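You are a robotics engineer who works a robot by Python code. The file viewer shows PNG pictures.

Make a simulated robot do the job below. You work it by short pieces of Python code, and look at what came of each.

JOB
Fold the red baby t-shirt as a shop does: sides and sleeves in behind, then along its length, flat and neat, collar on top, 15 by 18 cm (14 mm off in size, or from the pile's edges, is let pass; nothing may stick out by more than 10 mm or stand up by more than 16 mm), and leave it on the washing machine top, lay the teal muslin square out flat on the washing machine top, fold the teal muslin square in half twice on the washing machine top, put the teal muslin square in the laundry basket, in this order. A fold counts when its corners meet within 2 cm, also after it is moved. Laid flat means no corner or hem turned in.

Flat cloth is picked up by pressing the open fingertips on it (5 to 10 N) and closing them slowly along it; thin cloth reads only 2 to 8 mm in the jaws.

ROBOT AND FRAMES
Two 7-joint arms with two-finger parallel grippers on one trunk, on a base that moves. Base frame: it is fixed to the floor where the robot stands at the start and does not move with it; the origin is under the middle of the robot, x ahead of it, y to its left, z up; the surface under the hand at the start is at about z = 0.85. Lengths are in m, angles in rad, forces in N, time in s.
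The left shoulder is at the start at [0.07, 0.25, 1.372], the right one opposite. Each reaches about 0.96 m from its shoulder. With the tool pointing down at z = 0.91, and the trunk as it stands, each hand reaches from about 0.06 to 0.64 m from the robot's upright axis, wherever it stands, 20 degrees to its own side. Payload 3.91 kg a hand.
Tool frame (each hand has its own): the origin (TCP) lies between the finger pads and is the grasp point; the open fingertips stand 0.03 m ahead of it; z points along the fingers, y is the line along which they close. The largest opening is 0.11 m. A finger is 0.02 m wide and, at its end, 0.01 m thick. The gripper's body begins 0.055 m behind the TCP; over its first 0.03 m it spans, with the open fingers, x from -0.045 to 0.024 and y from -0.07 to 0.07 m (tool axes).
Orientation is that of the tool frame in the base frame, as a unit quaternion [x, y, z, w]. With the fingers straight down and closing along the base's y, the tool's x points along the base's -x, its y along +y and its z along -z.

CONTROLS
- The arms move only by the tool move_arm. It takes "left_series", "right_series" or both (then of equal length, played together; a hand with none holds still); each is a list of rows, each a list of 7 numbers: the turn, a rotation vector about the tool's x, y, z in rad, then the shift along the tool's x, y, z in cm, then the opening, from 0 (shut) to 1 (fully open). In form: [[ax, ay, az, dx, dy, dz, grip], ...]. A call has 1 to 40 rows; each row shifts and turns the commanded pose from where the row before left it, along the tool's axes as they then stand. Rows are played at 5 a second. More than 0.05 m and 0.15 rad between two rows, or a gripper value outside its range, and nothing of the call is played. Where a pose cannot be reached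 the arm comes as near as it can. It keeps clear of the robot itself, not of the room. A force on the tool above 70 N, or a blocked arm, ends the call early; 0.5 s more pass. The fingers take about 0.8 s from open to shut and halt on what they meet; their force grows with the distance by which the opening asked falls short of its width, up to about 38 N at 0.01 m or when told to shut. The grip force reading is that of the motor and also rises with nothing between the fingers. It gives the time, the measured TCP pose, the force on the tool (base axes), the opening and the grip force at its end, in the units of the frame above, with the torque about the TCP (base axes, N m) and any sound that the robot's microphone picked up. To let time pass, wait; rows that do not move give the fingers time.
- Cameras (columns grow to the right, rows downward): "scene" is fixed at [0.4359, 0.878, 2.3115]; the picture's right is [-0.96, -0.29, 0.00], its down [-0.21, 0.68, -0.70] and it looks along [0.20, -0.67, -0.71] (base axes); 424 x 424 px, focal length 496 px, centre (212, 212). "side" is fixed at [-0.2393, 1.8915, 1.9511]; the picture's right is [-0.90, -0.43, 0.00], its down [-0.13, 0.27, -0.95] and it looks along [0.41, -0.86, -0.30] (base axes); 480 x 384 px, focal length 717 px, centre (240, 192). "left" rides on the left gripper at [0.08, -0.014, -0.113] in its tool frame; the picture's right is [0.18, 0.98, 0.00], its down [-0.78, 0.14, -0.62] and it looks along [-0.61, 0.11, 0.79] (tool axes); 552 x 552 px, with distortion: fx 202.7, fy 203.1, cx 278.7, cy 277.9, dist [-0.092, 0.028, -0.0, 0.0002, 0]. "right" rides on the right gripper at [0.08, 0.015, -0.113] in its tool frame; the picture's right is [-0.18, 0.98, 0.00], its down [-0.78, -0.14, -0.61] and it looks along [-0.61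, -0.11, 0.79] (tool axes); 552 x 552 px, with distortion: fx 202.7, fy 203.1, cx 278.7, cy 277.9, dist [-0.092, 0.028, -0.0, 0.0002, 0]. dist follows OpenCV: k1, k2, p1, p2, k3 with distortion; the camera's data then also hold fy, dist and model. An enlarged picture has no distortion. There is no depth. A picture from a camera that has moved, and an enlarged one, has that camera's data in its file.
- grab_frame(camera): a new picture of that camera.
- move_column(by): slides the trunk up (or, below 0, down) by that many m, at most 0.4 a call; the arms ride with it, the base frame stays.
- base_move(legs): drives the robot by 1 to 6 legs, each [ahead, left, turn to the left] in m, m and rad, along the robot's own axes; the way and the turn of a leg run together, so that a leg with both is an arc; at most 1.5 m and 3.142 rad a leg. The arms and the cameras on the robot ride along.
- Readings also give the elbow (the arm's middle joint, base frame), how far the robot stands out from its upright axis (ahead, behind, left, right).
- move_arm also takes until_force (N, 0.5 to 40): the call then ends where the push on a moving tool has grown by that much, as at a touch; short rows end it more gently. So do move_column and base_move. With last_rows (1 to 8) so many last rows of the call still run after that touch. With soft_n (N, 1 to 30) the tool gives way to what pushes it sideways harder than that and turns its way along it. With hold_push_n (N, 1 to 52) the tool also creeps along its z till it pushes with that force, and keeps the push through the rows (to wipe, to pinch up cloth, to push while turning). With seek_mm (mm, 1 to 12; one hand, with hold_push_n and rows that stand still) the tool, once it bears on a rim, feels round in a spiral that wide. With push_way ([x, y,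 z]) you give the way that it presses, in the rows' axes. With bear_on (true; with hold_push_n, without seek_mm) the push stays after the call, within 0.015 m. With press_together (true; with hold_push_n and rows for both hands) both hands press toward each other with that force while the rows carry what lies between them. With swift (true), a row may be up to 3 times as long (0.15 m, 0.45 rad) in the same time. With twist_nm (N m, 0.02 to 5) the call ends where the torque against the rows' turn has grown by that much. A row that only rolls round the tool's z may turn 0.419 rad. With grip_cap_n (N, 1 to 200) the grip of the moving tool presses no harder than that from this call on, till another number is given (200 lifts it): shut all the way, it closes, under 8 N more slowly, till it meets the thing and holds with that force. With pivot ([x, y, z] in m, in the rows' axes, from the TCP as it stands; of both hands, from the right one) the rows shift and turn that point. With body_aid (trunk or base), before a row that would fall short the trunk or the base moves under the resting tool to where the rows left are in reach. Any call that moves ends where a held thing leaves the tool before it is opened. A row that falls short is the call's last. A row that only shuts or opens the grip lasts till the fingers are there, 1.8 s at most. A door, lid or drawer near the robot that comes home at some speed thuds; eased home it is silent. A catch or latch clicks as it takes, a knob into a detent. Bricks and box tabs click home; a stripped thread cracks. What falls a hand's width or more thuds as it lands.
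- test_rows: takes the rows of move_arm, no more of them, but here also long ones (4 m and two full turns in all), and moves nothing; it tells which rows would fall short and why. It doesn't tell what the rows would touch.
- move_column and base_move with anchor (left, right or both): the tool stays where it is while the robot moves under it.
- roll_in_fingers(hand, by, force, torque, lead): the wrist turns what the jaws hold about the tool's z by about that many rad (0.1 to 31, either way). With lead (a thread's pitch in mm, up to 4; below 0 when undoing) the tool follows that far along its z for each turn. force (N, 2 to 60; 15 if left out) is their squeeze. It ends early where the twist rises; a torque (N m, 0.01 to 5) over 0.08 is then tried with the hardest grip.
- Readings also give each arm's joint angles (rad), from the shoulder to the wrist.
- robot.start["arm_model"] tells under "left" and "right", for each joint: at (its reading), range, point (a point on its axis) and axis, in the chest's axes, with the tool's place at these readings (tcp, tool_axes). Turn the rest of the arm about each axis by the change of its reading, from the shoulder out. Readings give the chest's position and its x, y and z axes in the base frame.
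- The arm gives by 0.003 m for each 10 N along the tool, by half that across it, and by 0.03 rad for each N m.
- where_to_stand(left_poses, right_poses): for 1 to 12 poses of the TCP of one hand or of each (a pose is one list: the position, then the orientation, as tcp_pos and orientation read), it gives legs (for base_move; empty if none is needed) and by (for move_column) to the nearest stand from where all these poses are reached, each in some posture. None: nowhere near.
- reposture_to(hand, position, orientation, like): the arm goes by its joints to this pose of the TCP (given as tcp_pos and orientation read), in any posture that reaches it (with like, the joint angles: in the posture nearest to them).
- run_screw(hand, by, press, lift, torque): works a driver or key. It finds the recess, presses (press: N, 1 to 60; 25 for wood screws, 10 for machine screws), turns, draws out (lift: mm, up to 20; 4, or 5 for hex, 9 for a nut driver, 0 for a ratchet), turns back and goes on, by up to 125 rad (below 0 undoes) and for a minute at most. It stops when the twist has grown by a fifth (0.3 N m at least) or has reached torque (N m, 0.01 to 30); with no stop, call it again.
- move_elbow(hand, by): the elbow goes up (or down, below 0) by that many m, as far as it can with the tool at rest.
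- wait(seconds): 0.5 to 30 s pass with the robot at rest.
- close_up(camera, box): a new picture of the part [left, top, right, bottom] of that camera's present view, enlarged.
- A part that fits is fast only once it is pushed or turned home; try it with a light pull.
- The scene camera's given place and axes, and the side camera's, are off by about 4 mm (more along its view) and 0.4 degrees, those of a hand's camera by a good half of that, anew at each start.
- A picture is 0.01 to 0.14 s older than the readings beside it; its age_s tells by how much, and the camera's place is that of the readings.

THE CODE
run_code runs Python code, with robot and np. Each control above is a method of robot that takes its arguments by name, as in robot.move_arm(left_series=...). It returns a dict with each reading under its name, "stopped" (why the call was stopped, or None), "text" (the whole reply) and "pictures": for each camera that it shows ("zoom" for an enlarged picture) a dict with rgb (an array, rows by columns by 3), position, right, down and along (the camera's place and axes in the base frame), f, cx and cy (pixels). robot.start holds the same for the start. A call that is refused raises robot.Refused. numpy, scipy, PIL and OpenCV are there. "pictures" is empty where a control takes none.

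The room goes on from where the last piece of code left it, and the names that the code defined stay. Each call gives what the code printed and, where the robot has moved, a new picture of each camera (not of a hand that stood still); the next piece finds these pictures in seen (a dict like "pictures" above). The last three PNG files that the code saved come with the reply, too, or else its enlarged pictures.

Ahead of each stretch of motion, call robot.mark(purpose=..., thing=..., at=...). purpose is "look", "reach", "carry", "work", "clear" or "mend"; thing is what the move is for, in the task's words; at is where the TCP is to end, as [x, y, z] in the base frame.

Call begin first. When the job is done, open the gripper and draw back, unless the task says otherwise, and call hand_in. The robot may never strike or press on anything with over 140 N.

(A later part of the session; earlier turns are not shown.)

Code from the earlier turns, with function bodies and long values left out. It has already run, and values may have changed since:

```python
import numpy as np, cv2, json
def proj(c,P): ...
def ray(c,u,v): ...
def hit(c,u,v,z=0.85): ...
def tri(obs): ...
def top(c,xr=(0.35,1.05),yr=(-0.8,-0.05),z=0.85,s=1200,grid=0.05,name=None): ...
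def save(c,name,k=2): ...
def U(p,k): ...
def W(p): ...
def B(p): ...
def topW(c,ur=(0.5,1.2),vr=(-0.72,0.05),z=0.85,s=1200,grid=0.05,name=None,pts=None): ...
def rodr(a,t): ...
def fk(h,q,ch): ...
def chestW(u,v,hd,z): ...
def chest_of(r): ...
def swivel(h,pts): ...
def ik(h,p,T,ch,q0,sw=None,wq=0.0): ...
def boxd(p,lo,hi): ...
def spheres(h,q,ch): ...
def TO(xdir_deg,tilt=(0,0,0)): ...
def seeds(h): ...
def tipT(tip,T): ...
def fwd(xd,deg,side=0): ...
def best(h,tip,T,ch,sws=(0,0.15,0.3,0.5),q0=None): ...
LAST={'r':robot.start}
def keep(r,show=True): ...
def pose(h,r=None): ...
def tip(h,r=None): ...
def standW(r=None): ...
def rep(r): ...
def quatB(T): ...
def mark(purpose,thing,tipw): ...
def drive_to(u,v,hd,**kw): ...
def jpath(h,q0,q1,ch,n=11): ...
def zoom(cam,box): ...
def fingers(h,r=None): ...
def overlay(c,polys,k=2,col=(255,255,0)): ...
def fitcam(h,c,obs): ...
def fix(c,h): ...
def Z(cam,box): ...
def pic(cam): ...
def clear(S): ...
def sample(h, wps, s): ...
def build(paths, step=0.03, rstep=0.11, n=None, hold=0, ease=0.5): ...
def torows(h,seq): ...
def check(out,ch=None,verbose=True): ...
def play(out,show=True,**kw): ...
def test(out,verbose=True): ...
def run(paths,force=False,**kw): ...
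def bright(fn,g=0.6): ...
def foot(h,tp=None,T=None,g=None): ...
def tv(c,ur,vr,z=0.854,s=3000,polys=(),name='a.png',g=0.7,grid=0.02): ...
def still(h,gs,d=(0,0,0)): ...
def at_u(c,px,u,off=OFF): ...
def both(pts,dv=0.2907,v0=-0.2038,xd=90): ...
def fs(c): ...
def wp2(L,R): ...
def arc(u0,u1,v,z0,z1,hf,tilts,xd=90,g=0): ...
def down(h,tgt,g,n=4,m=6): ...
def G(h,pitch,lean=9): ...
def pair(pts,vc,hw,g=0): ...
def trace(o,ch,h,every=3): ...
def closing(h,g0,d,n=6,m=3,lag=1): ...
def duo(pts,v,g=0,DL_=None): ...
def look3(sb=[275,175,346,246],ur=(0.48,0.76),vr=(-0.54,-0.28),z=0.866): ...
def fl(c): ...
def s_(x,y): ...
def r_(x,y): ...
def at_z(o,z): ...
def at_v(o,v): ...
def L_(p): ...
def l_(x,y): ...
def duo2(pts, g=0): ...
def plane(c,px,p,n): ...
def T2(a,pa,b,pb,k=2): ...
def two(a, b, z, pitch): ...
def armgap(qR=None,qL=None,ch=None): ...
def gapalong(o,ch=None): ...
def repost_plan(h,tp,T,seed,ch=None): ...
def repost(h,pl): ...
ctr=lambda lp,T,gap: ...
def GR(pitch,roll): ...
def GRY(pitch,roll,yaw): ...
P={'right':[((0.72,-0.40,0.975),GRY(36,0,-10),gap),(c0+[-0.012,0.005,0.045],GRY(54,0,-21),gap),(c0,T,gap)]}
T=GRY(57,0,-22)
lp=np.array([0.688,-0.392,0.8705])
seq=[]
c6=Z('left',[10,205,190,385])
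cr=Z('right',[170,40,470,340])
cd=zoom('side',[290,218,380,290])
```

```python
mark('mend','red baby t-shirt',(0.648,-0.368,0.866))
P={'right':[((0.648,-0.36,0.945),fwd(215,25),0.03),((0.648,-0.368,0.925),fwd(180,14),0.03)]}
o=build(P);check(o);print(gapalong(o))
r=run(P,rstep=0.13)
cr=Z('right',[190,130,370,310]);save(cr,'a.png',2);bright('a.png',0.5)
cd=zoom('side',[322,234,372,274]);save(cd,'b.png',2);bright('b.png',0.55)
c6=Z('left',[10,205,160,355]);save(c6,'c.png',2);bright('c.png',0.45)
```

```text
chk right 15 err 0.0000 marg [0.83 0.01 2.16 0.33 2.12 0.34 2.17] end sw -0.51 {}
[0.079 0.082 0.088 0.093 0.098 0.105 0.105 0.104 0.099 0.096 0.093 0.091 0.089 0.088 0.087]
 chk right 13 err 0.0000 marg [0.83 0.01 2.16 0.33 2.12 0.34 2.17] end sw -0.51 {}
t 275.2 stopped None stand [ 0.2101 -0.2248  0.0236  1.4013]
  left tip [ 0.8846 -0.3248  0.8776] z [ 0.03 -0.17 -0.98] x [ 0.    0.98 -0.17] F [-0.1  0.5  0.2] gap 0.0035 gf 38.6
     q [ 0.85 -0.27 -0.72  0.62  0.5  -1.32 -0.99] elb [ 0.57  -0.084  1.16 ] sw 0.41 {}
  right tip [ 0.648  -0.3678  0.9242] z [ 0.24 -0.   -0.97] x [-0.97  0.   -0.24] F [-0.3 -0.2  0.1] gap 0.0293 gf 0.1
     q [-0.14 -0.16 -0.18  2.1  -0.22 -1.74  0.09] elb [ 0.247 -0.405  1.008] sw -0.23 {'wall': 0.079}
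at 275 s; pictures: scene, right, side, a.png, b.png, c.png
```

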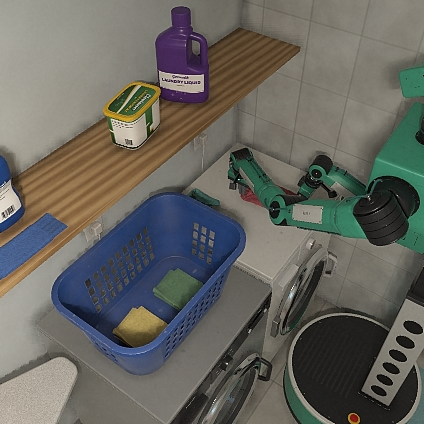

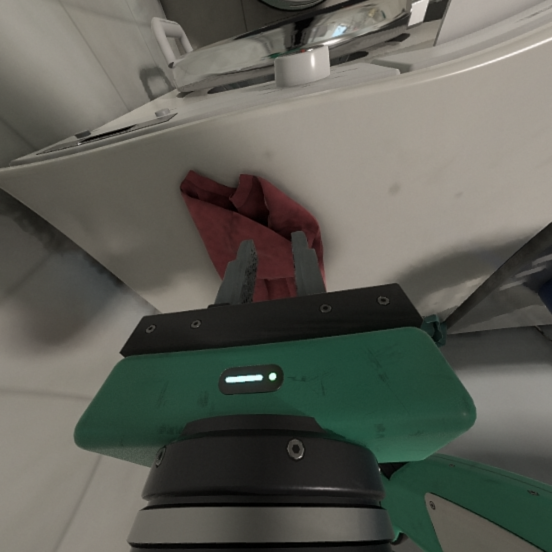

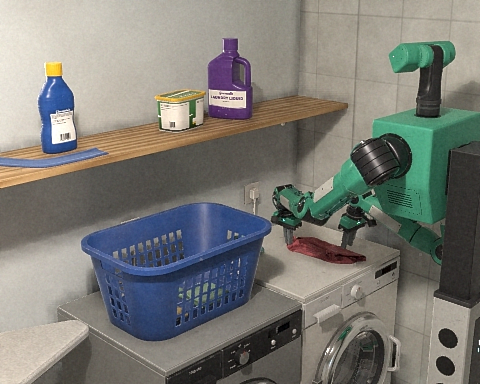

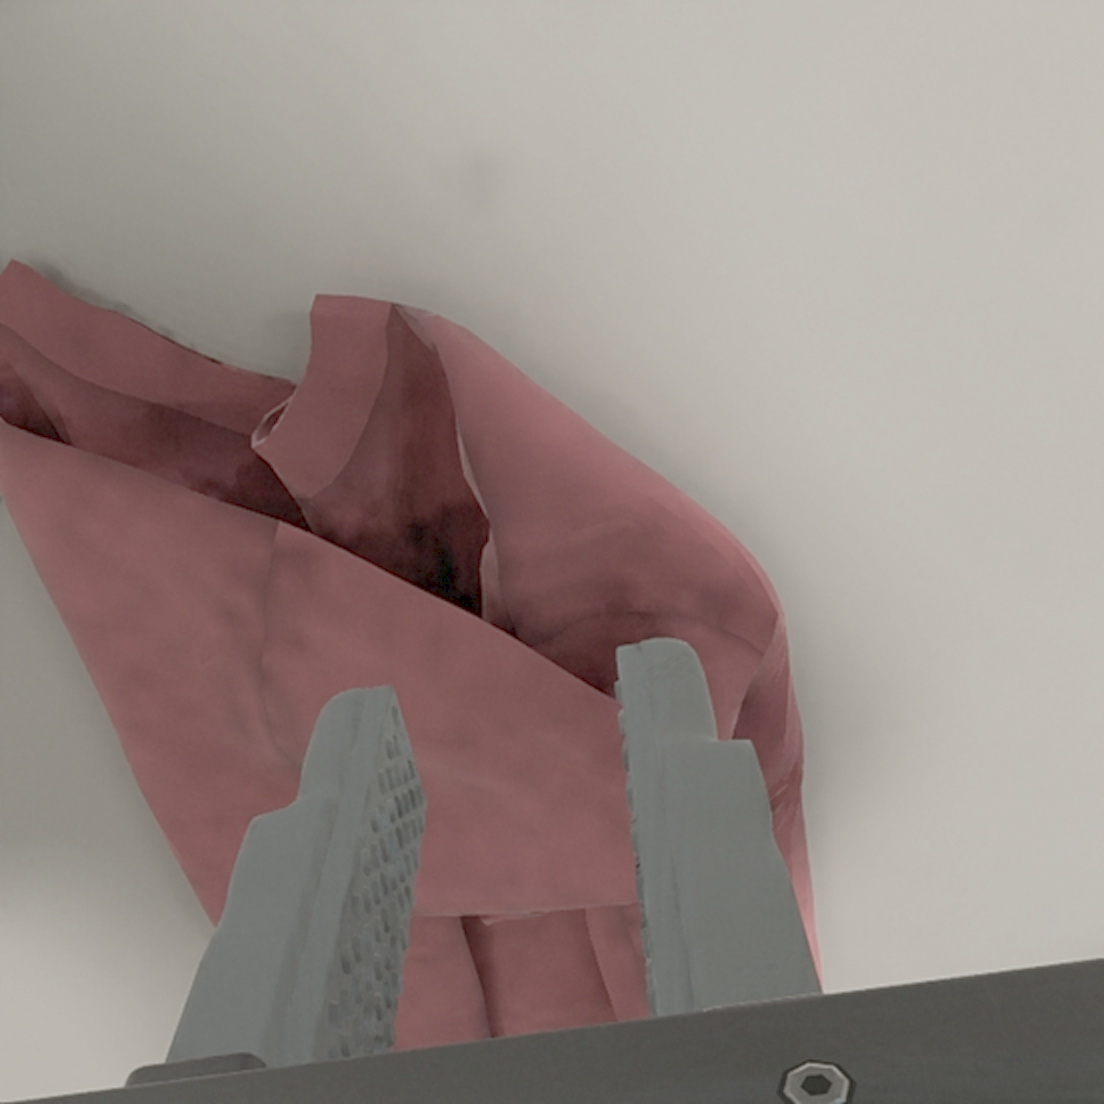

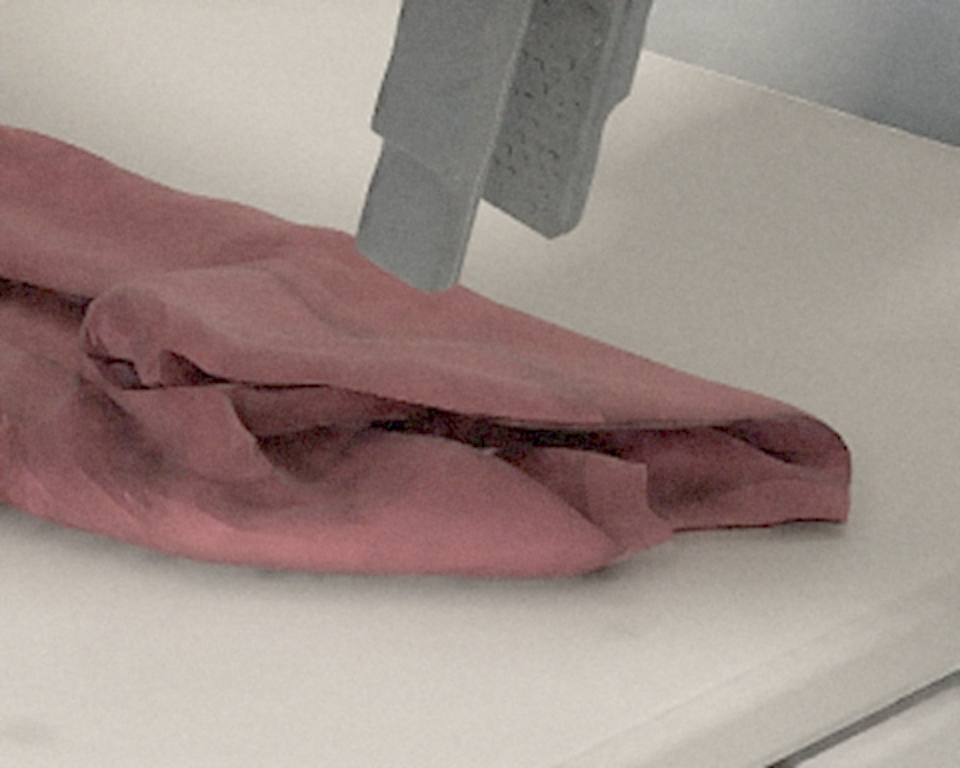

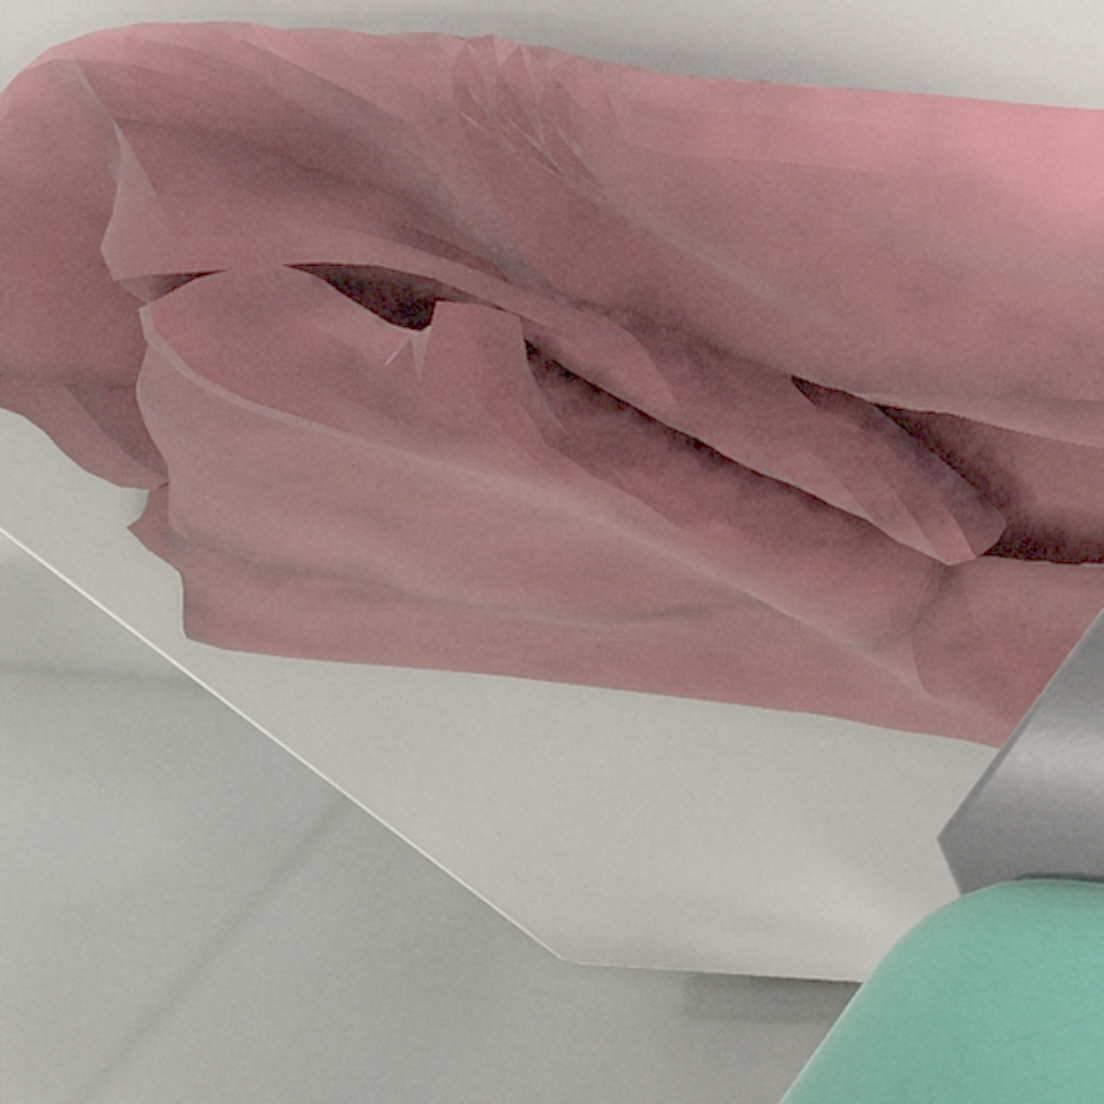

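```python
CD=fs(cd)
for n,pa,pb in [('band',(390,303),(625,550)),('tip',(316,295),(673,535)),('e1',(435,345),(580,515)),('e2',(460,440),(490,450)),('e3',(490,520),(410,432)),('e3b',(490,520),(375,425)),('pleat',(255,440),(645,465)),('Rseam',(278,520),(603,415))]:
    print(n,T2(cr,pa,CD,pb))
print(standW(),chest_of(LAST['r'])[0])
```

```text
band (array([ 0.6156, -0.3803,  0.8598]), 2.7)
tip (array([ 0.6116, -0.3907,  0.861 ]), 3.0)
e1 (array([ 0.6208, -0.3737,  0.8673]), 0.2)
e2 (array([ 0.6367, -0.3711,  0.875 ]), 8.5)
e3 (array([ 0.6542, -0.3697,  0.873 ]), 11.1)
e3b (array([ 0.6588, -0.3689,  0.8714]), 17.6)
pleat (array([ 0.6295, -0.4062,  0.8661]), 2.2)
Rseam (array([ 0.6391, -0.4048,  0.8745]), 1.8)
[ 0.2101 -0.2248  0.0236  1.4013] [ 0.2122 -0.2238  1.4013]
at 275 s; pictures: none, as the robot has not moved
```

```python
T=fwd(180,12)
r=run({'right':[((0.641,-0.364,0.89),T,0.027),((0.640,-0.3635,0.8645),T,0.026)]},step=0.012,show=False)
cr=Z('right',[210,160,350,300]);save(cr,'a.png',2);bright('a.png',0.5)
p,T=pose('right')
r=play({'right':[(p+np.array([0,0.0015,0])*min(1,(i+1)/4)+1e-5*i,T,g) for i,g in enumerate([0.02,0.014,0.009,0.004,0,0,0])]})
cr=Z('right',[210,160,350,300]);save(cr,'c.png',2);bright('c.png',0.5)
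cd=zoom('side',[322,234,372,274]);save(cd,'b.png',2);bright('b.png',0.55)
```

```text
chk right 7 err 0.0000 marg [0.98 0.24 2.4  0.43 2.64 0.28 2.89] end sw -0.24 {}
t 289.3 stopped None stand [ 0.2101 -0.2248  0.0236  1.4013]
  left tip [ 0.8846 -0.3247  0.8775] z [ 0.03 -0.17 -0.98] x [ 0.    0.98 -0.17] F [-0.4  0.7  0.4] gap 0.0035 gf 38.3
     q [ 0.85 -0.27 -0.72  0.62  0.5  -1.32 -0.99] elb [ 0.57  -0.084  1.16 ] sw 0.41 {}
  right tip [ 0.6403 -0.3623  0.8654] z [ 0.21  0.   -0.98] x [-0.98 -0.   -0.21] F [-0.2 -0.1  0.1] gap 0.0023 gf 38.0
     q [-0.18 -0.15 -0.17  1.98 -0.21 -1.6   0.11] elb [ 0.23 -0.41  1.01] sw -0.25 {'wall': 0.079}
at 289 s; pictures: scene, right, side, a.png, c.png, b.png
```

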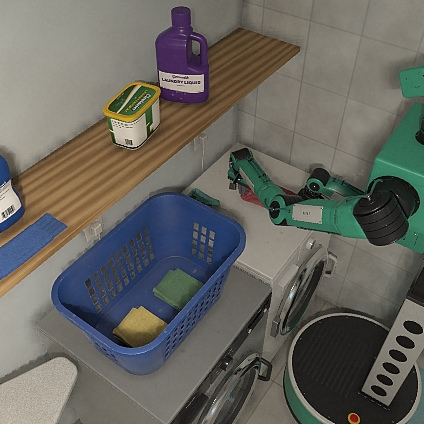

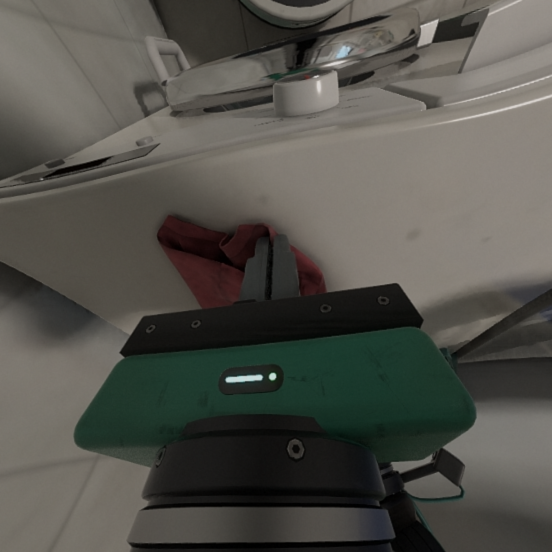

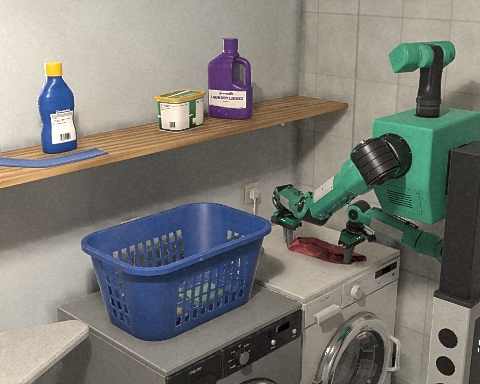

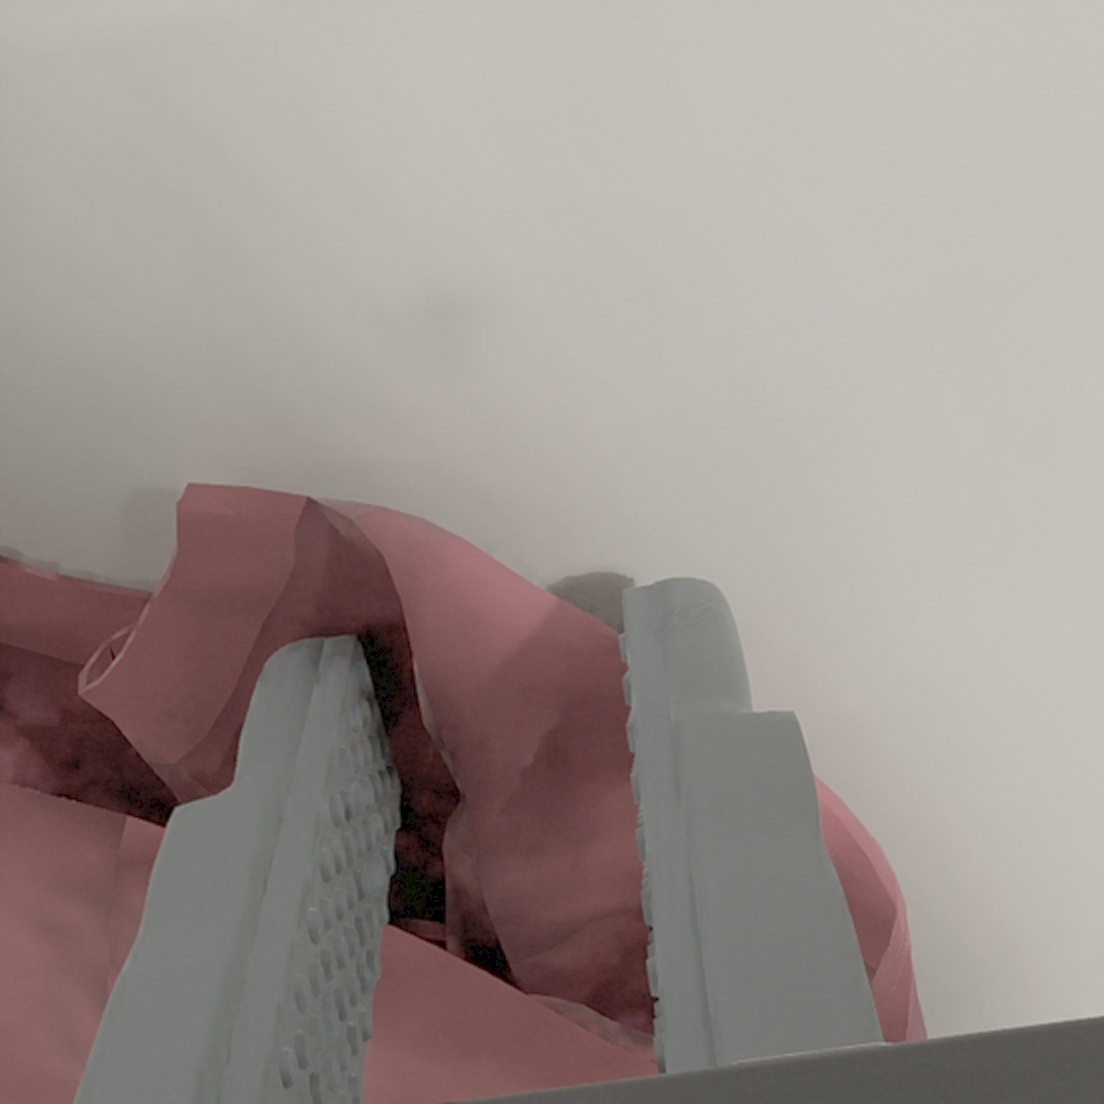

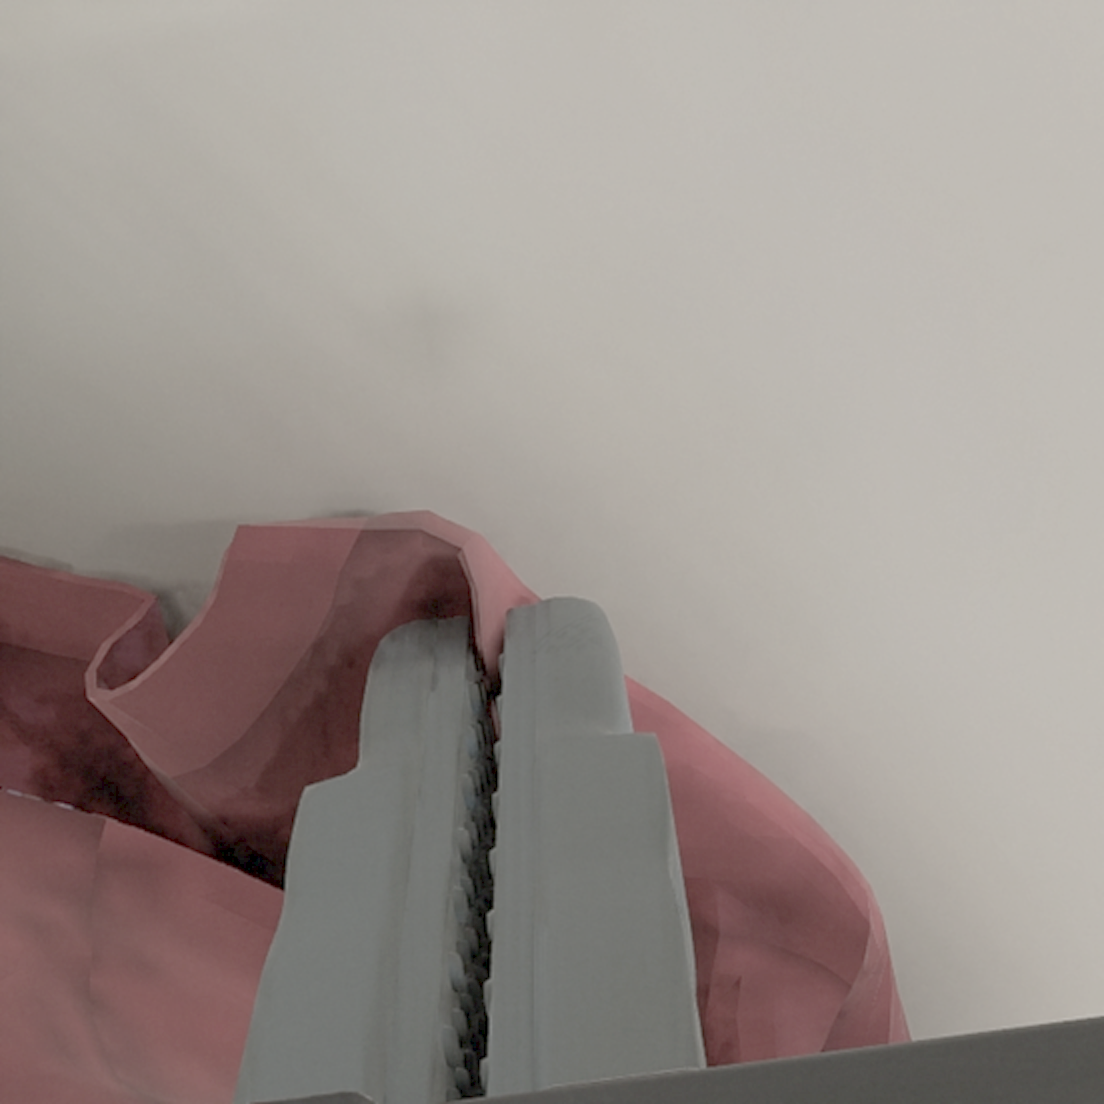

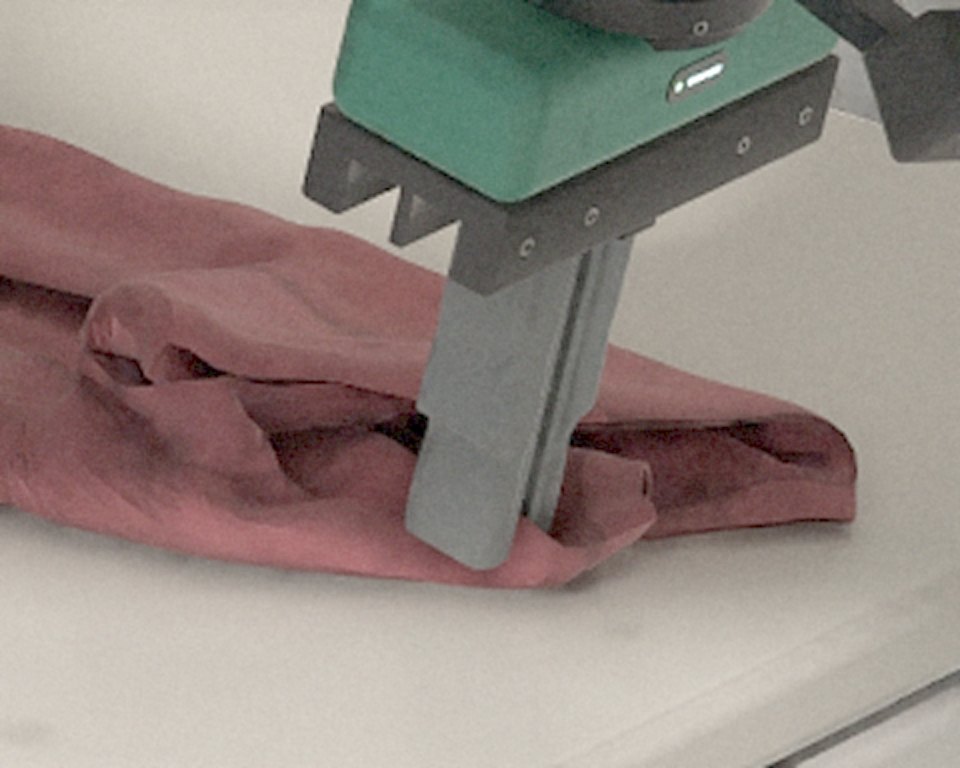

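```python
def pair(uL,vL,zL,ang,dist,zR,TL,TR,g=0):
    # left grip in right reckoning; right grip at angle ang (deg from +u) and dist from it
    a=np.radians(ang)
    return (L_((uL,vL,zL)),TL,g),((uL+dist*np.cos(a),vL+dist*np.sin(a),zR),TR,g)
def PP(rows): 
    w=[pair(*r) for r in rows];return {'left':[a for a,b in w],'right':[b for a,b in w]}
up=PP([(0.905,-0.295,0.93,195,0.275,0.925,fwd(100,10,-10),fwd(180,18)),
       (0.90,-0.265,1.00,218,0.275,1.00,fwd(122,22,-10),fwd(183,28)),
       (0.885,-0.235,1.08,246,0.275,1.08,fwd(152,34,-10),fwd(187,38)),
       (0.875,-0.215,1.165,269,0.278,1.165,fwd(180,42,-10),fwd(190,42))])
o=build(up,step=0.022,rstep=0.1);check(o);print(gapalong(o));print(test(o))
trace(o,chest_of(LAST['r']),'left',4);trace(o,chest_of(LAST['r']),'right',4)
```

```text
chk left 24 err 0.0000 marg [1.65 0.14 1.85 0.62 2.37 0.39 2.05] end sw -0.00 {'basket': 0.059}
 chk right 24 err 0.0000 marg [0.95 0.25 2.37 0.24 2.63 0.27 2.85] end sw 0.06 {'wall': 0.05}
[0.11  0.115 0.113 0.112 0.111 0.114 0.121 0.127 0.127 0.124 0.123 0.12  0.119 0.117 0.115 0.112 0.111 0.11  0.11  0.111 0.112 0.113 0.114 0.115]
  test: every row is in reach
True
left [ 0.888 -0.321  0.886] [ 0.84 -0.26 -0.72  0.65  0.49 -1.32 -0.95] e0.000 elb [ 0.57 -0.08  1.16]
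left [ 0.897 -0.303  0.931] [ 0.77 -0.17 -0.71  0.96  0.39 -1.4  -0.71] e0.000 elb [ 0.56 -0.05  1.13]
left [ 0.893 -0.281  0.982] [ 0.67 -0.12 -0.66  1.25  0.26 -1.47 -0.42] e0.000 elb [ 0.53 -0.02  1.1 ]
left [ 0.885 -0.26   1.036] [ 0.58 -0.11 -0.58  1.49  0.12 -1.52 -0.13] e0.000 elb [ 0.51 -0.02  1.08]
left [ 0.875 -0.242  1.089] [ 0.52 -0.15 -0.51  1.67 -0.02 -1.56  0.12] e0.000 elb [ 0.48 -0.04  1.07]
left [ 0.869 -0.231  1.136] [ 0.5  -0.21 -0.44  1.77 -0.1  -1.6   0.3 ] e0.000 elb [ 0.48 -0.06  1.07]
right [ 0.64  -0.362  0.876] [-0.18 -0.15 -0.17  2.   -0.21 -1.62  0.11] e0.000 elb [ 0.23 -0.41  1.01]
right [ 0.64  -0.368  0.932] [-0.2  -0.15 -0.2   2.16 -0.23 -1.66  0.1 ] e0.000 elb [ 0.22 -0.41  1.01]
right [ 0.672 -0.421  0.986] [-0.13 -0.07 -0.1   2.26 -0.12 -1.68  0.01] e0.000 elb [ 0.25 -0.44  1.  ]
right [ 0.726 -0.468  1.041] [ 0.01  0.01  0.01  2.26 -0.   -1.69 -0.07] e0.000 elb [ 0.31 -0.47  1.  ]
right [ 0.789 -0.488  1.094] [ 0.19  0.06  0.04  2.18  0.06 -1.7  -0.12] e0.000 elb [ 0.38 -0.49  1.01]
right [ 0.842 -0.492  1.141] [ 0.36  0.08  0.04  2.08  0.07 -1.73 -0.14] e0.000 elb [ 0.45 -0.5   1.04]
at 289 s; pictures: scene, side
```

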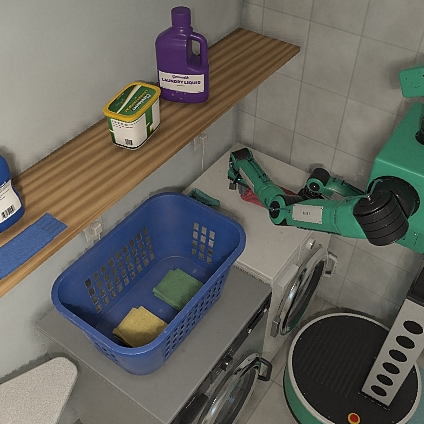

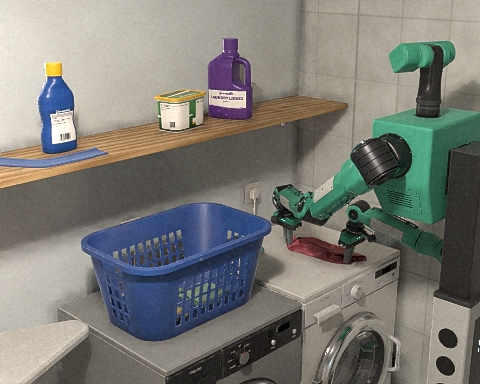

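```python
mark('mend','red baby t-shirt',(0.87,-0.49,1.165))
r=play(o)
cr=pic('right');cl=pic('left')
cd=zoom('side',[255,160,385,290]);save(cd,'b.png',2);bright('b.png',0.6)
cs=zoom('scene',[215,115,335,235]);save(cs,'a.png',2);bright('a.png',0.6)
```

```text
t 294.7 stopped None stand [ 0.2101 -0.2248  0.0236  1.4012]
  left tip [ 0.8665 -0.2256  1.1596] z [ 0.67 -0.16 -0.73] x [-0.74 -0.06 -0.67] F [0.4 0.1 0.4] gap 0.0032 gf 37.6
     q [ 0.52 -0.18 -0.47  1.83 -0.1  -1.64  0.46] elb [ 0.484 -0.047  1.071] sw 0.09 {}
  right tip [ 0.8697 -0.4941  1.1649] z [ 0.67 -0.   -0.74] x [-0.73 -0.17 -0.66] F [-0.  -1.4 -0.7] gap 0.0023 gf 37.8
     q [ 0.44  0.09  0.03  2.04  0.08 -1.74 -0.14] elb [ 0.474 -0.502  1.051] sw 0.07 {'wall': 0.048}
at 296 s; pictures: scene, right, left, side, b.png, a.png
```

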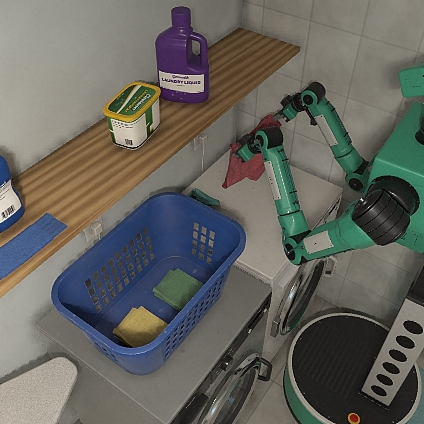

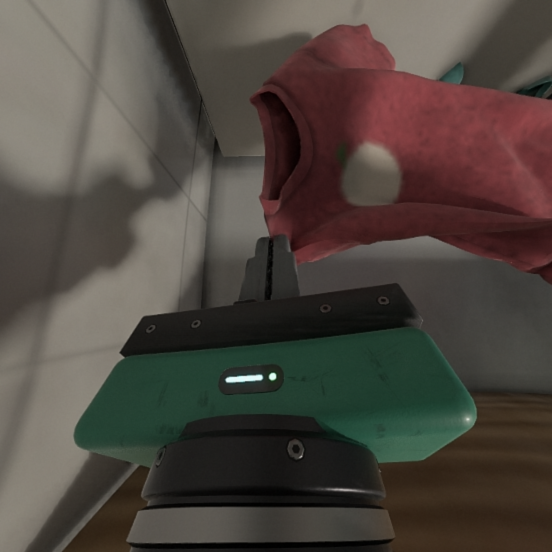

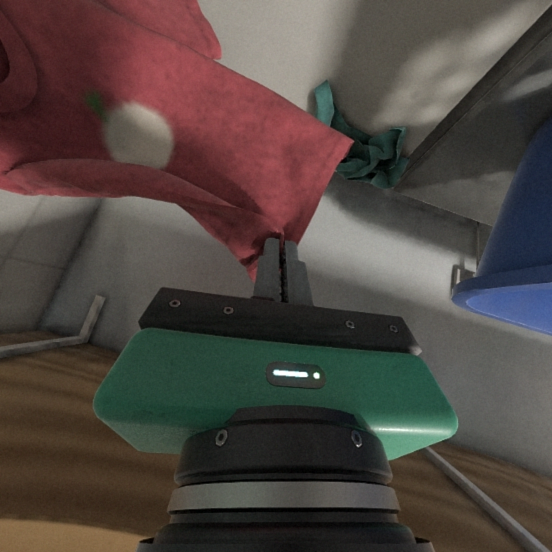

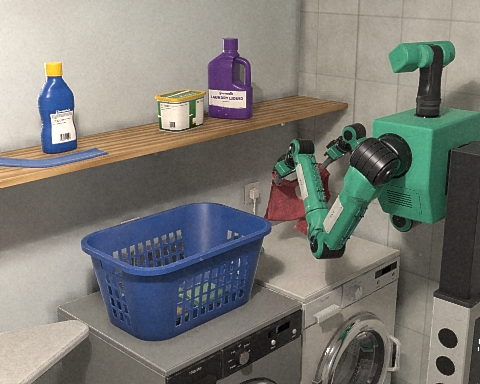

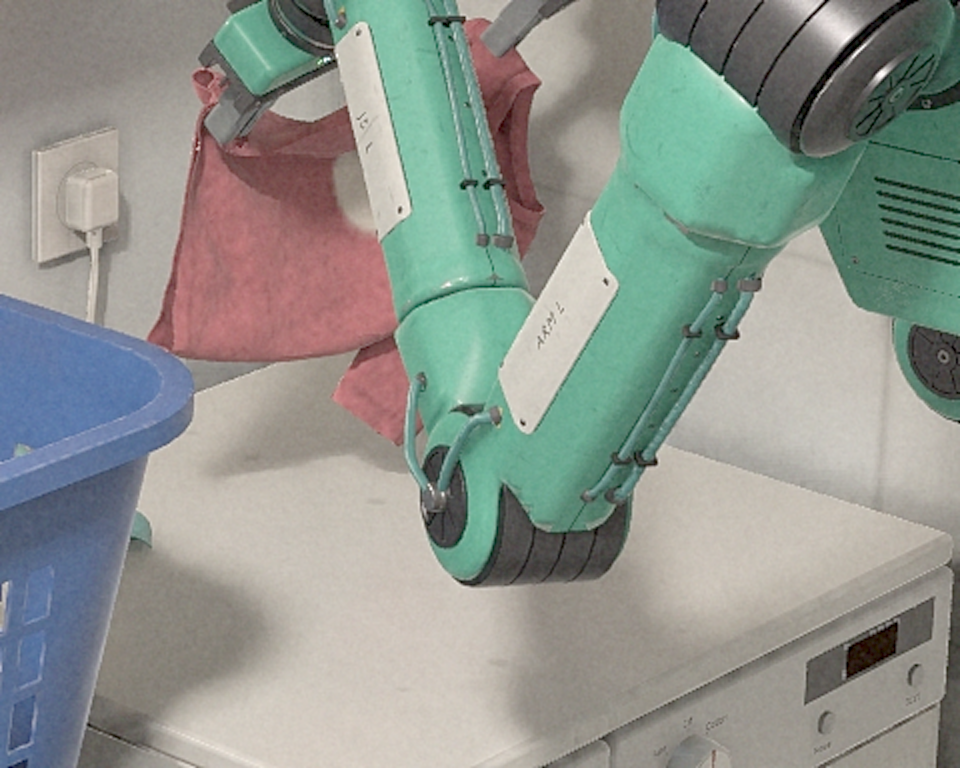

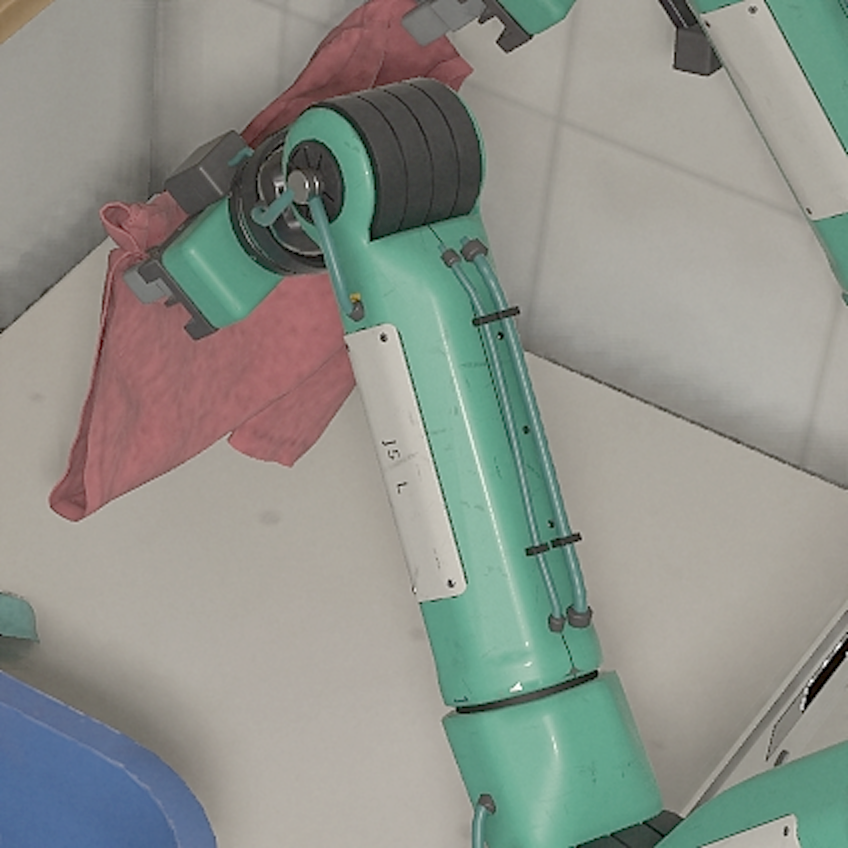

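```python
r=run({'left':[(tip('left')+[0,0.013,0],None,0)],'right':[(tip('right'),None,0)]},step=0.005)
cr=Z('right',[230,0,552,322]);save(cr,'a.png',2);bright('a.png',0.6)
cl=Z('left',[30,0,380,350]);save(cl,'c.png',2);bright('c.png',0.6)
cd=zoom('side',[255,145,355,245]);save(cd,'b.png',2);bright('b.png',0.6)
```

```text
chk left 4 err 0.0000 marg [1.67 0.22 2.1  0.68 2.77 0.37 2.55] end sw 0.09 {}
 chk right 4 err 0.0000 marg [1.6  0.49 2.54 0.49 2.79 0.27 2.86] end sw 0.07 {'wall': 0.048}
t 296.8 stopped None stand [ 0.2101 -0.2248  0.0236  1.4012]
  left tip [ 0.8677 -0.2117  1.1597] z [ 0.66 -0.16 -0.73] x [-0.74 -0.06 -0.66] F [-0.2 -0.4 -0.1] gap 0.0032 gf 38.0
     q [ 0.52 -0.16 -0.45  1.85 -0.08 -1.64  0.44] elb [ 0.483 -0.04   1.069] sw 0.09 {}
  right tip [ 0.8699 -0.4938  1.1646] z [ 0.67 -0.   -0.74] x [-0.73 -0.17 -0.66] F [-0.1 -1.1 -0.9] gap 0.0023 gf 37.6
     q [ 0.44  0.09  0.03  2.04  0.08 -1.74 -0.14] elb [ 0.474 -0.502  1.05 ] sw 0.07 {'wall': 0.048}
at 298 s; pictures: scene, left, side, a.png, c.png, b.png
```

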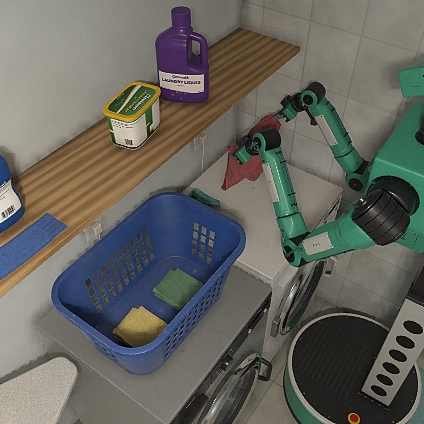

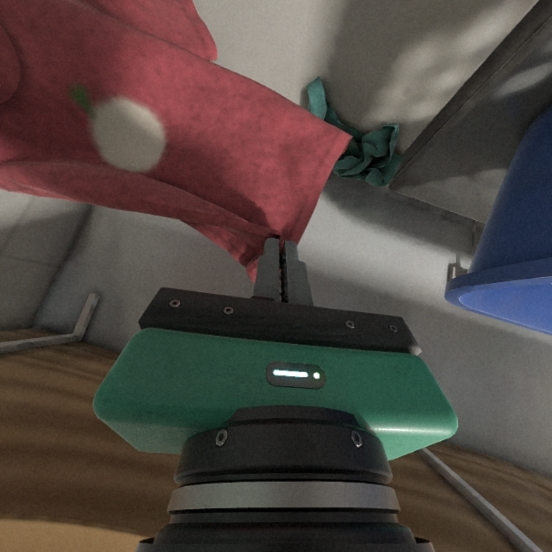

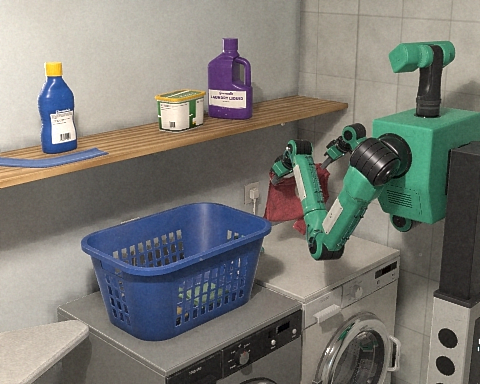

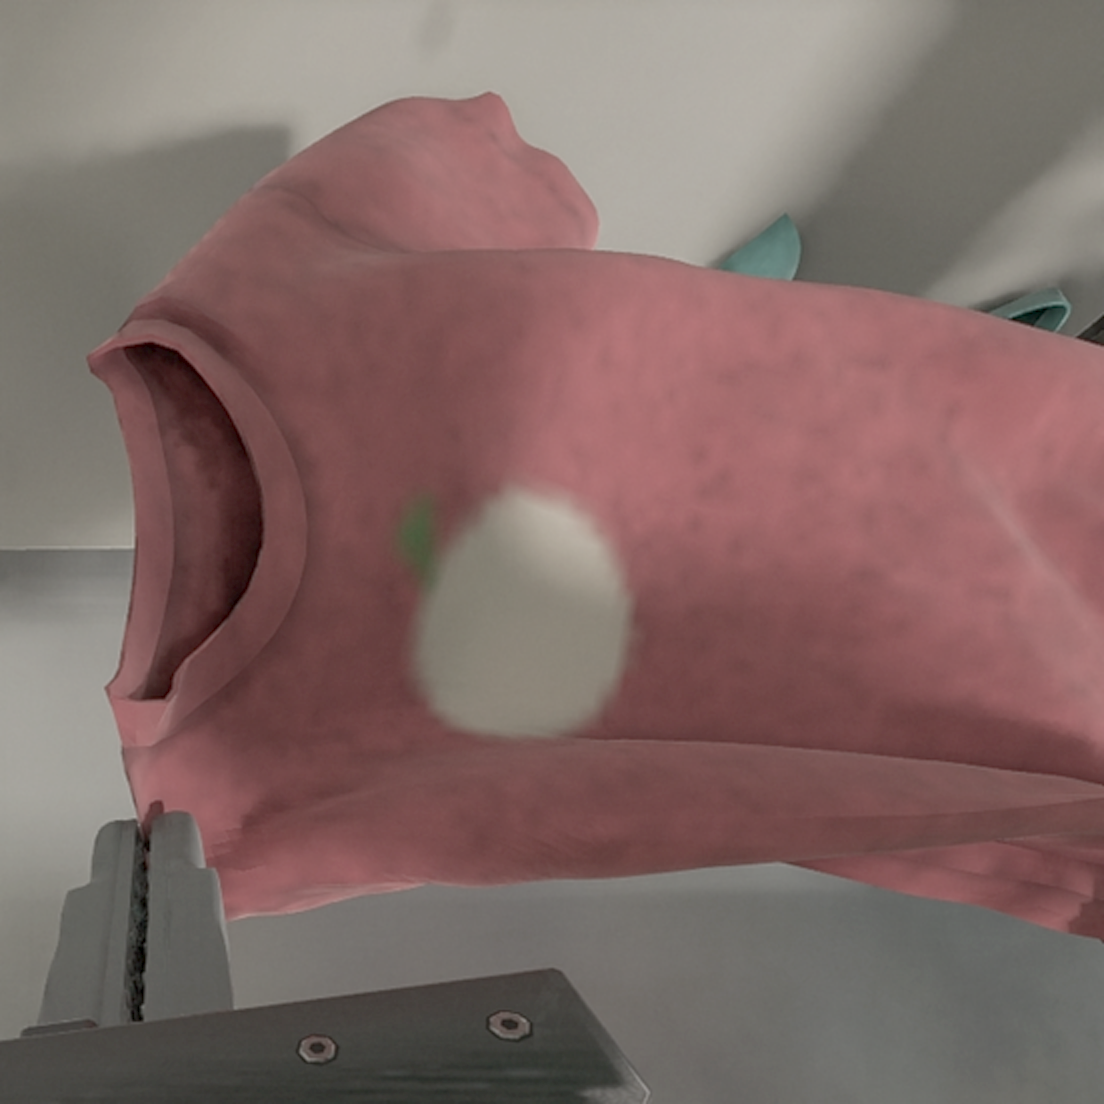

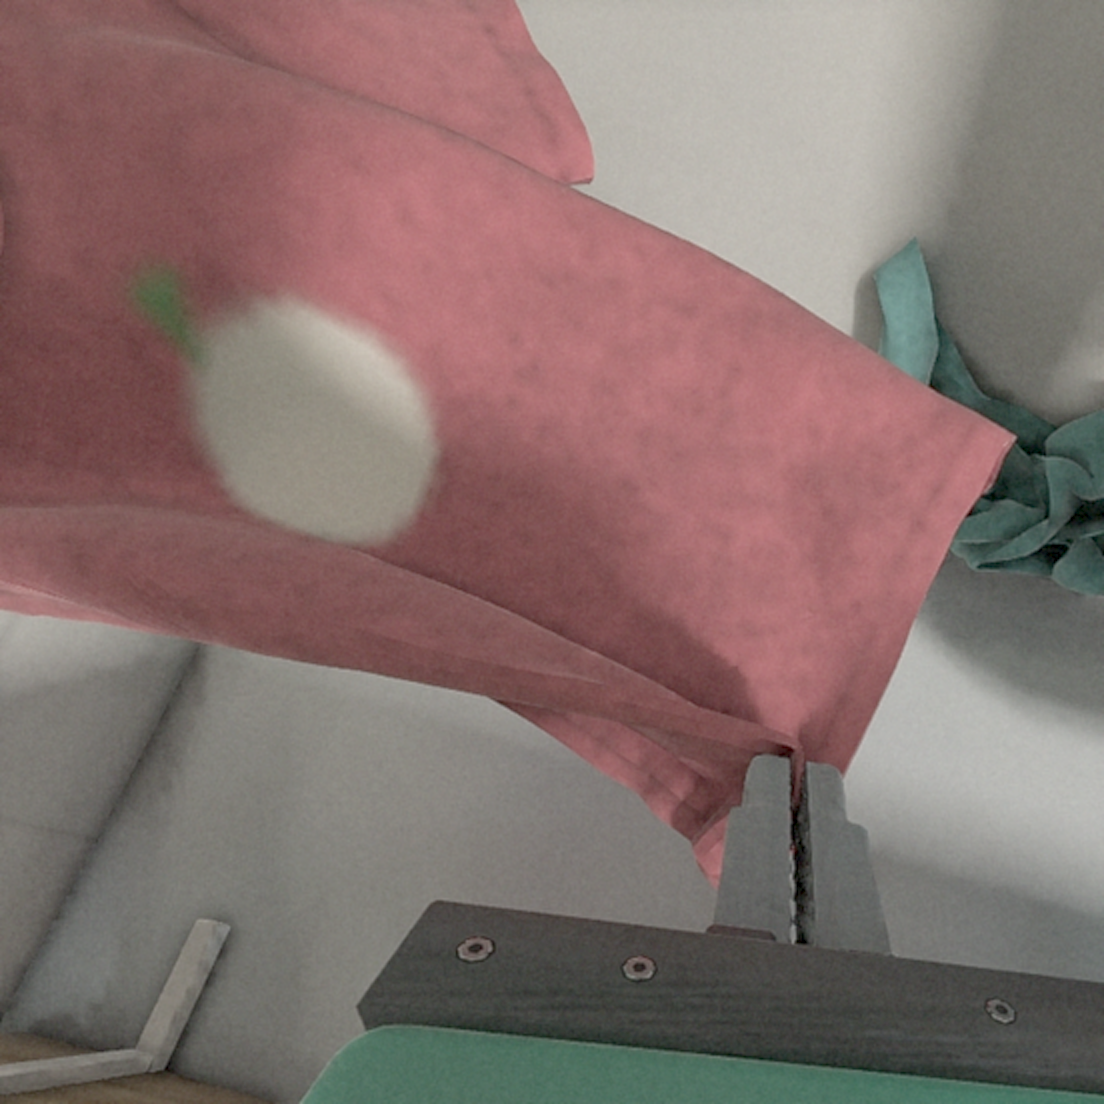

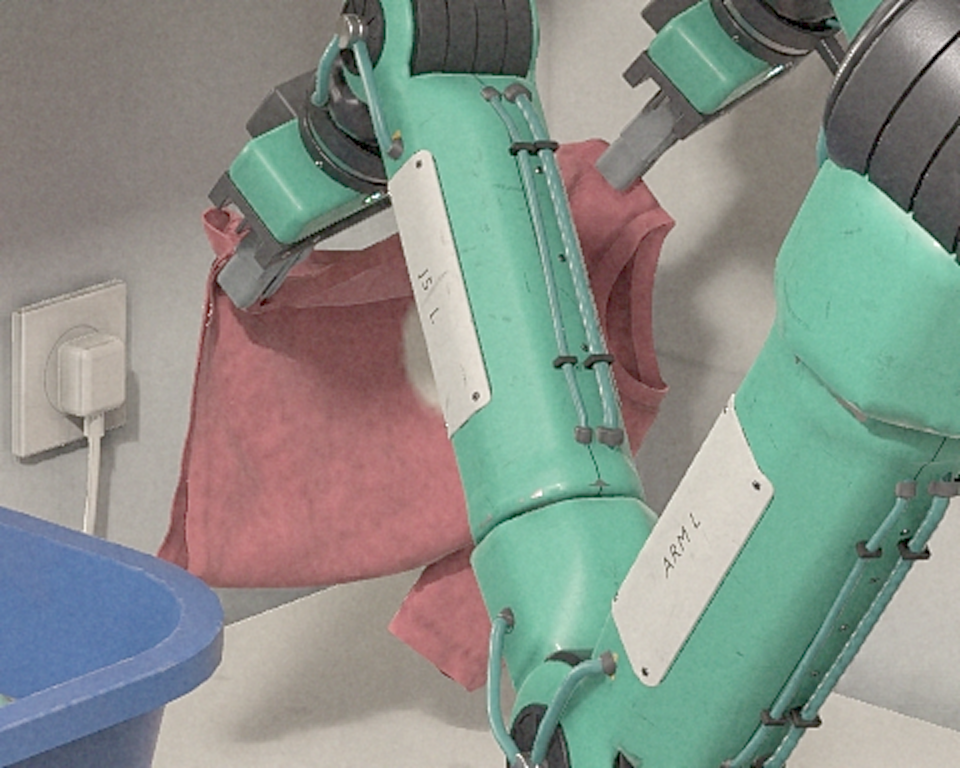

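```python
D=0.293
def row(u,z,pt,lean,xr=192): return (u+0.004,-0.2007,z,269.2,D,z,fwd(180,pt,lean),fwd(xr,pt))
dn=PP([row(0.90,1.148,40,-10),row(0.875,1.118,38,-12),row(0.80,1.055,33,-14),row(0.72,0.975,25,-17,196),row(0.655,0.912,15,-20,200),row(0.624,0.878,9,-22,202)])
o=build(dn,step=0.016,rstep=0.1);ok=check(o);print(gapalong(o).min());ok2=test(o)
mark('mend','red baby t-shirt',(0.624,-0.494,0.878))
if ok and ok2: r=play(o)
cs=zoom('scene',[240,150,345,255]);save(cs,'a.png',2);bright('a.png',0.7)
cd=zoom('side',[280,210,400,306]);save(cd,'b.png',2);bright('b.png',0.6)
tv(fs(cs),(0.56,0.94),(-0.58,-0.14),z=0.858,s=2300,name='c.png',g=0.6)
```

```text
chk left 32 err 0.0000 marg [1.05 0.23 2.1  0.55 2.64 0.38 2.55] end sw -0.10 {'shelf': 0.067, 'top': 0.07}
 chk right 32 err 0.0000 marg [0.96 0.49 2.54 0.39 2.73 0.29 2.73] end sw 0.20 {'wall': 0.018, 'shelf': 0.059}
0.13
  test: every row is in reach
t 305.4 stopped None stand [ 0.2101 -0.2248  0.0236  1.4023]
  left tip [ 0.6199 -0.2133  0.8731] z [ 0.16 -0.37 -0.91] x [-0.99 -0.03 -0.16] F [0.1 0.4 0.4] gap 0.0032 gf 37.7
     q [-0.11 -0.04 -0.43  1.91  0.21 -1.52  0.41] elb [0.246 0.006 1.004] sw -0.11 {'top': 0.072}
  right tip [ 0.6233 -0.4952  0.8782] z [ 0.16 -0.01 -0.99] x [-0.91 -0.38 -0.15] F [-0.1  0.3  0.2] gap 0.0023 gf 38.4
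     q [-0.2   0.15 -0.02  2.06  0.12 -1.7  -0.28] elb [ 0.228 -0.532  1.011] sw 0.20 {'wall': 0.018}
at 306 s; pictures: scene, right, left, side, a.png, b.png, c.png
```

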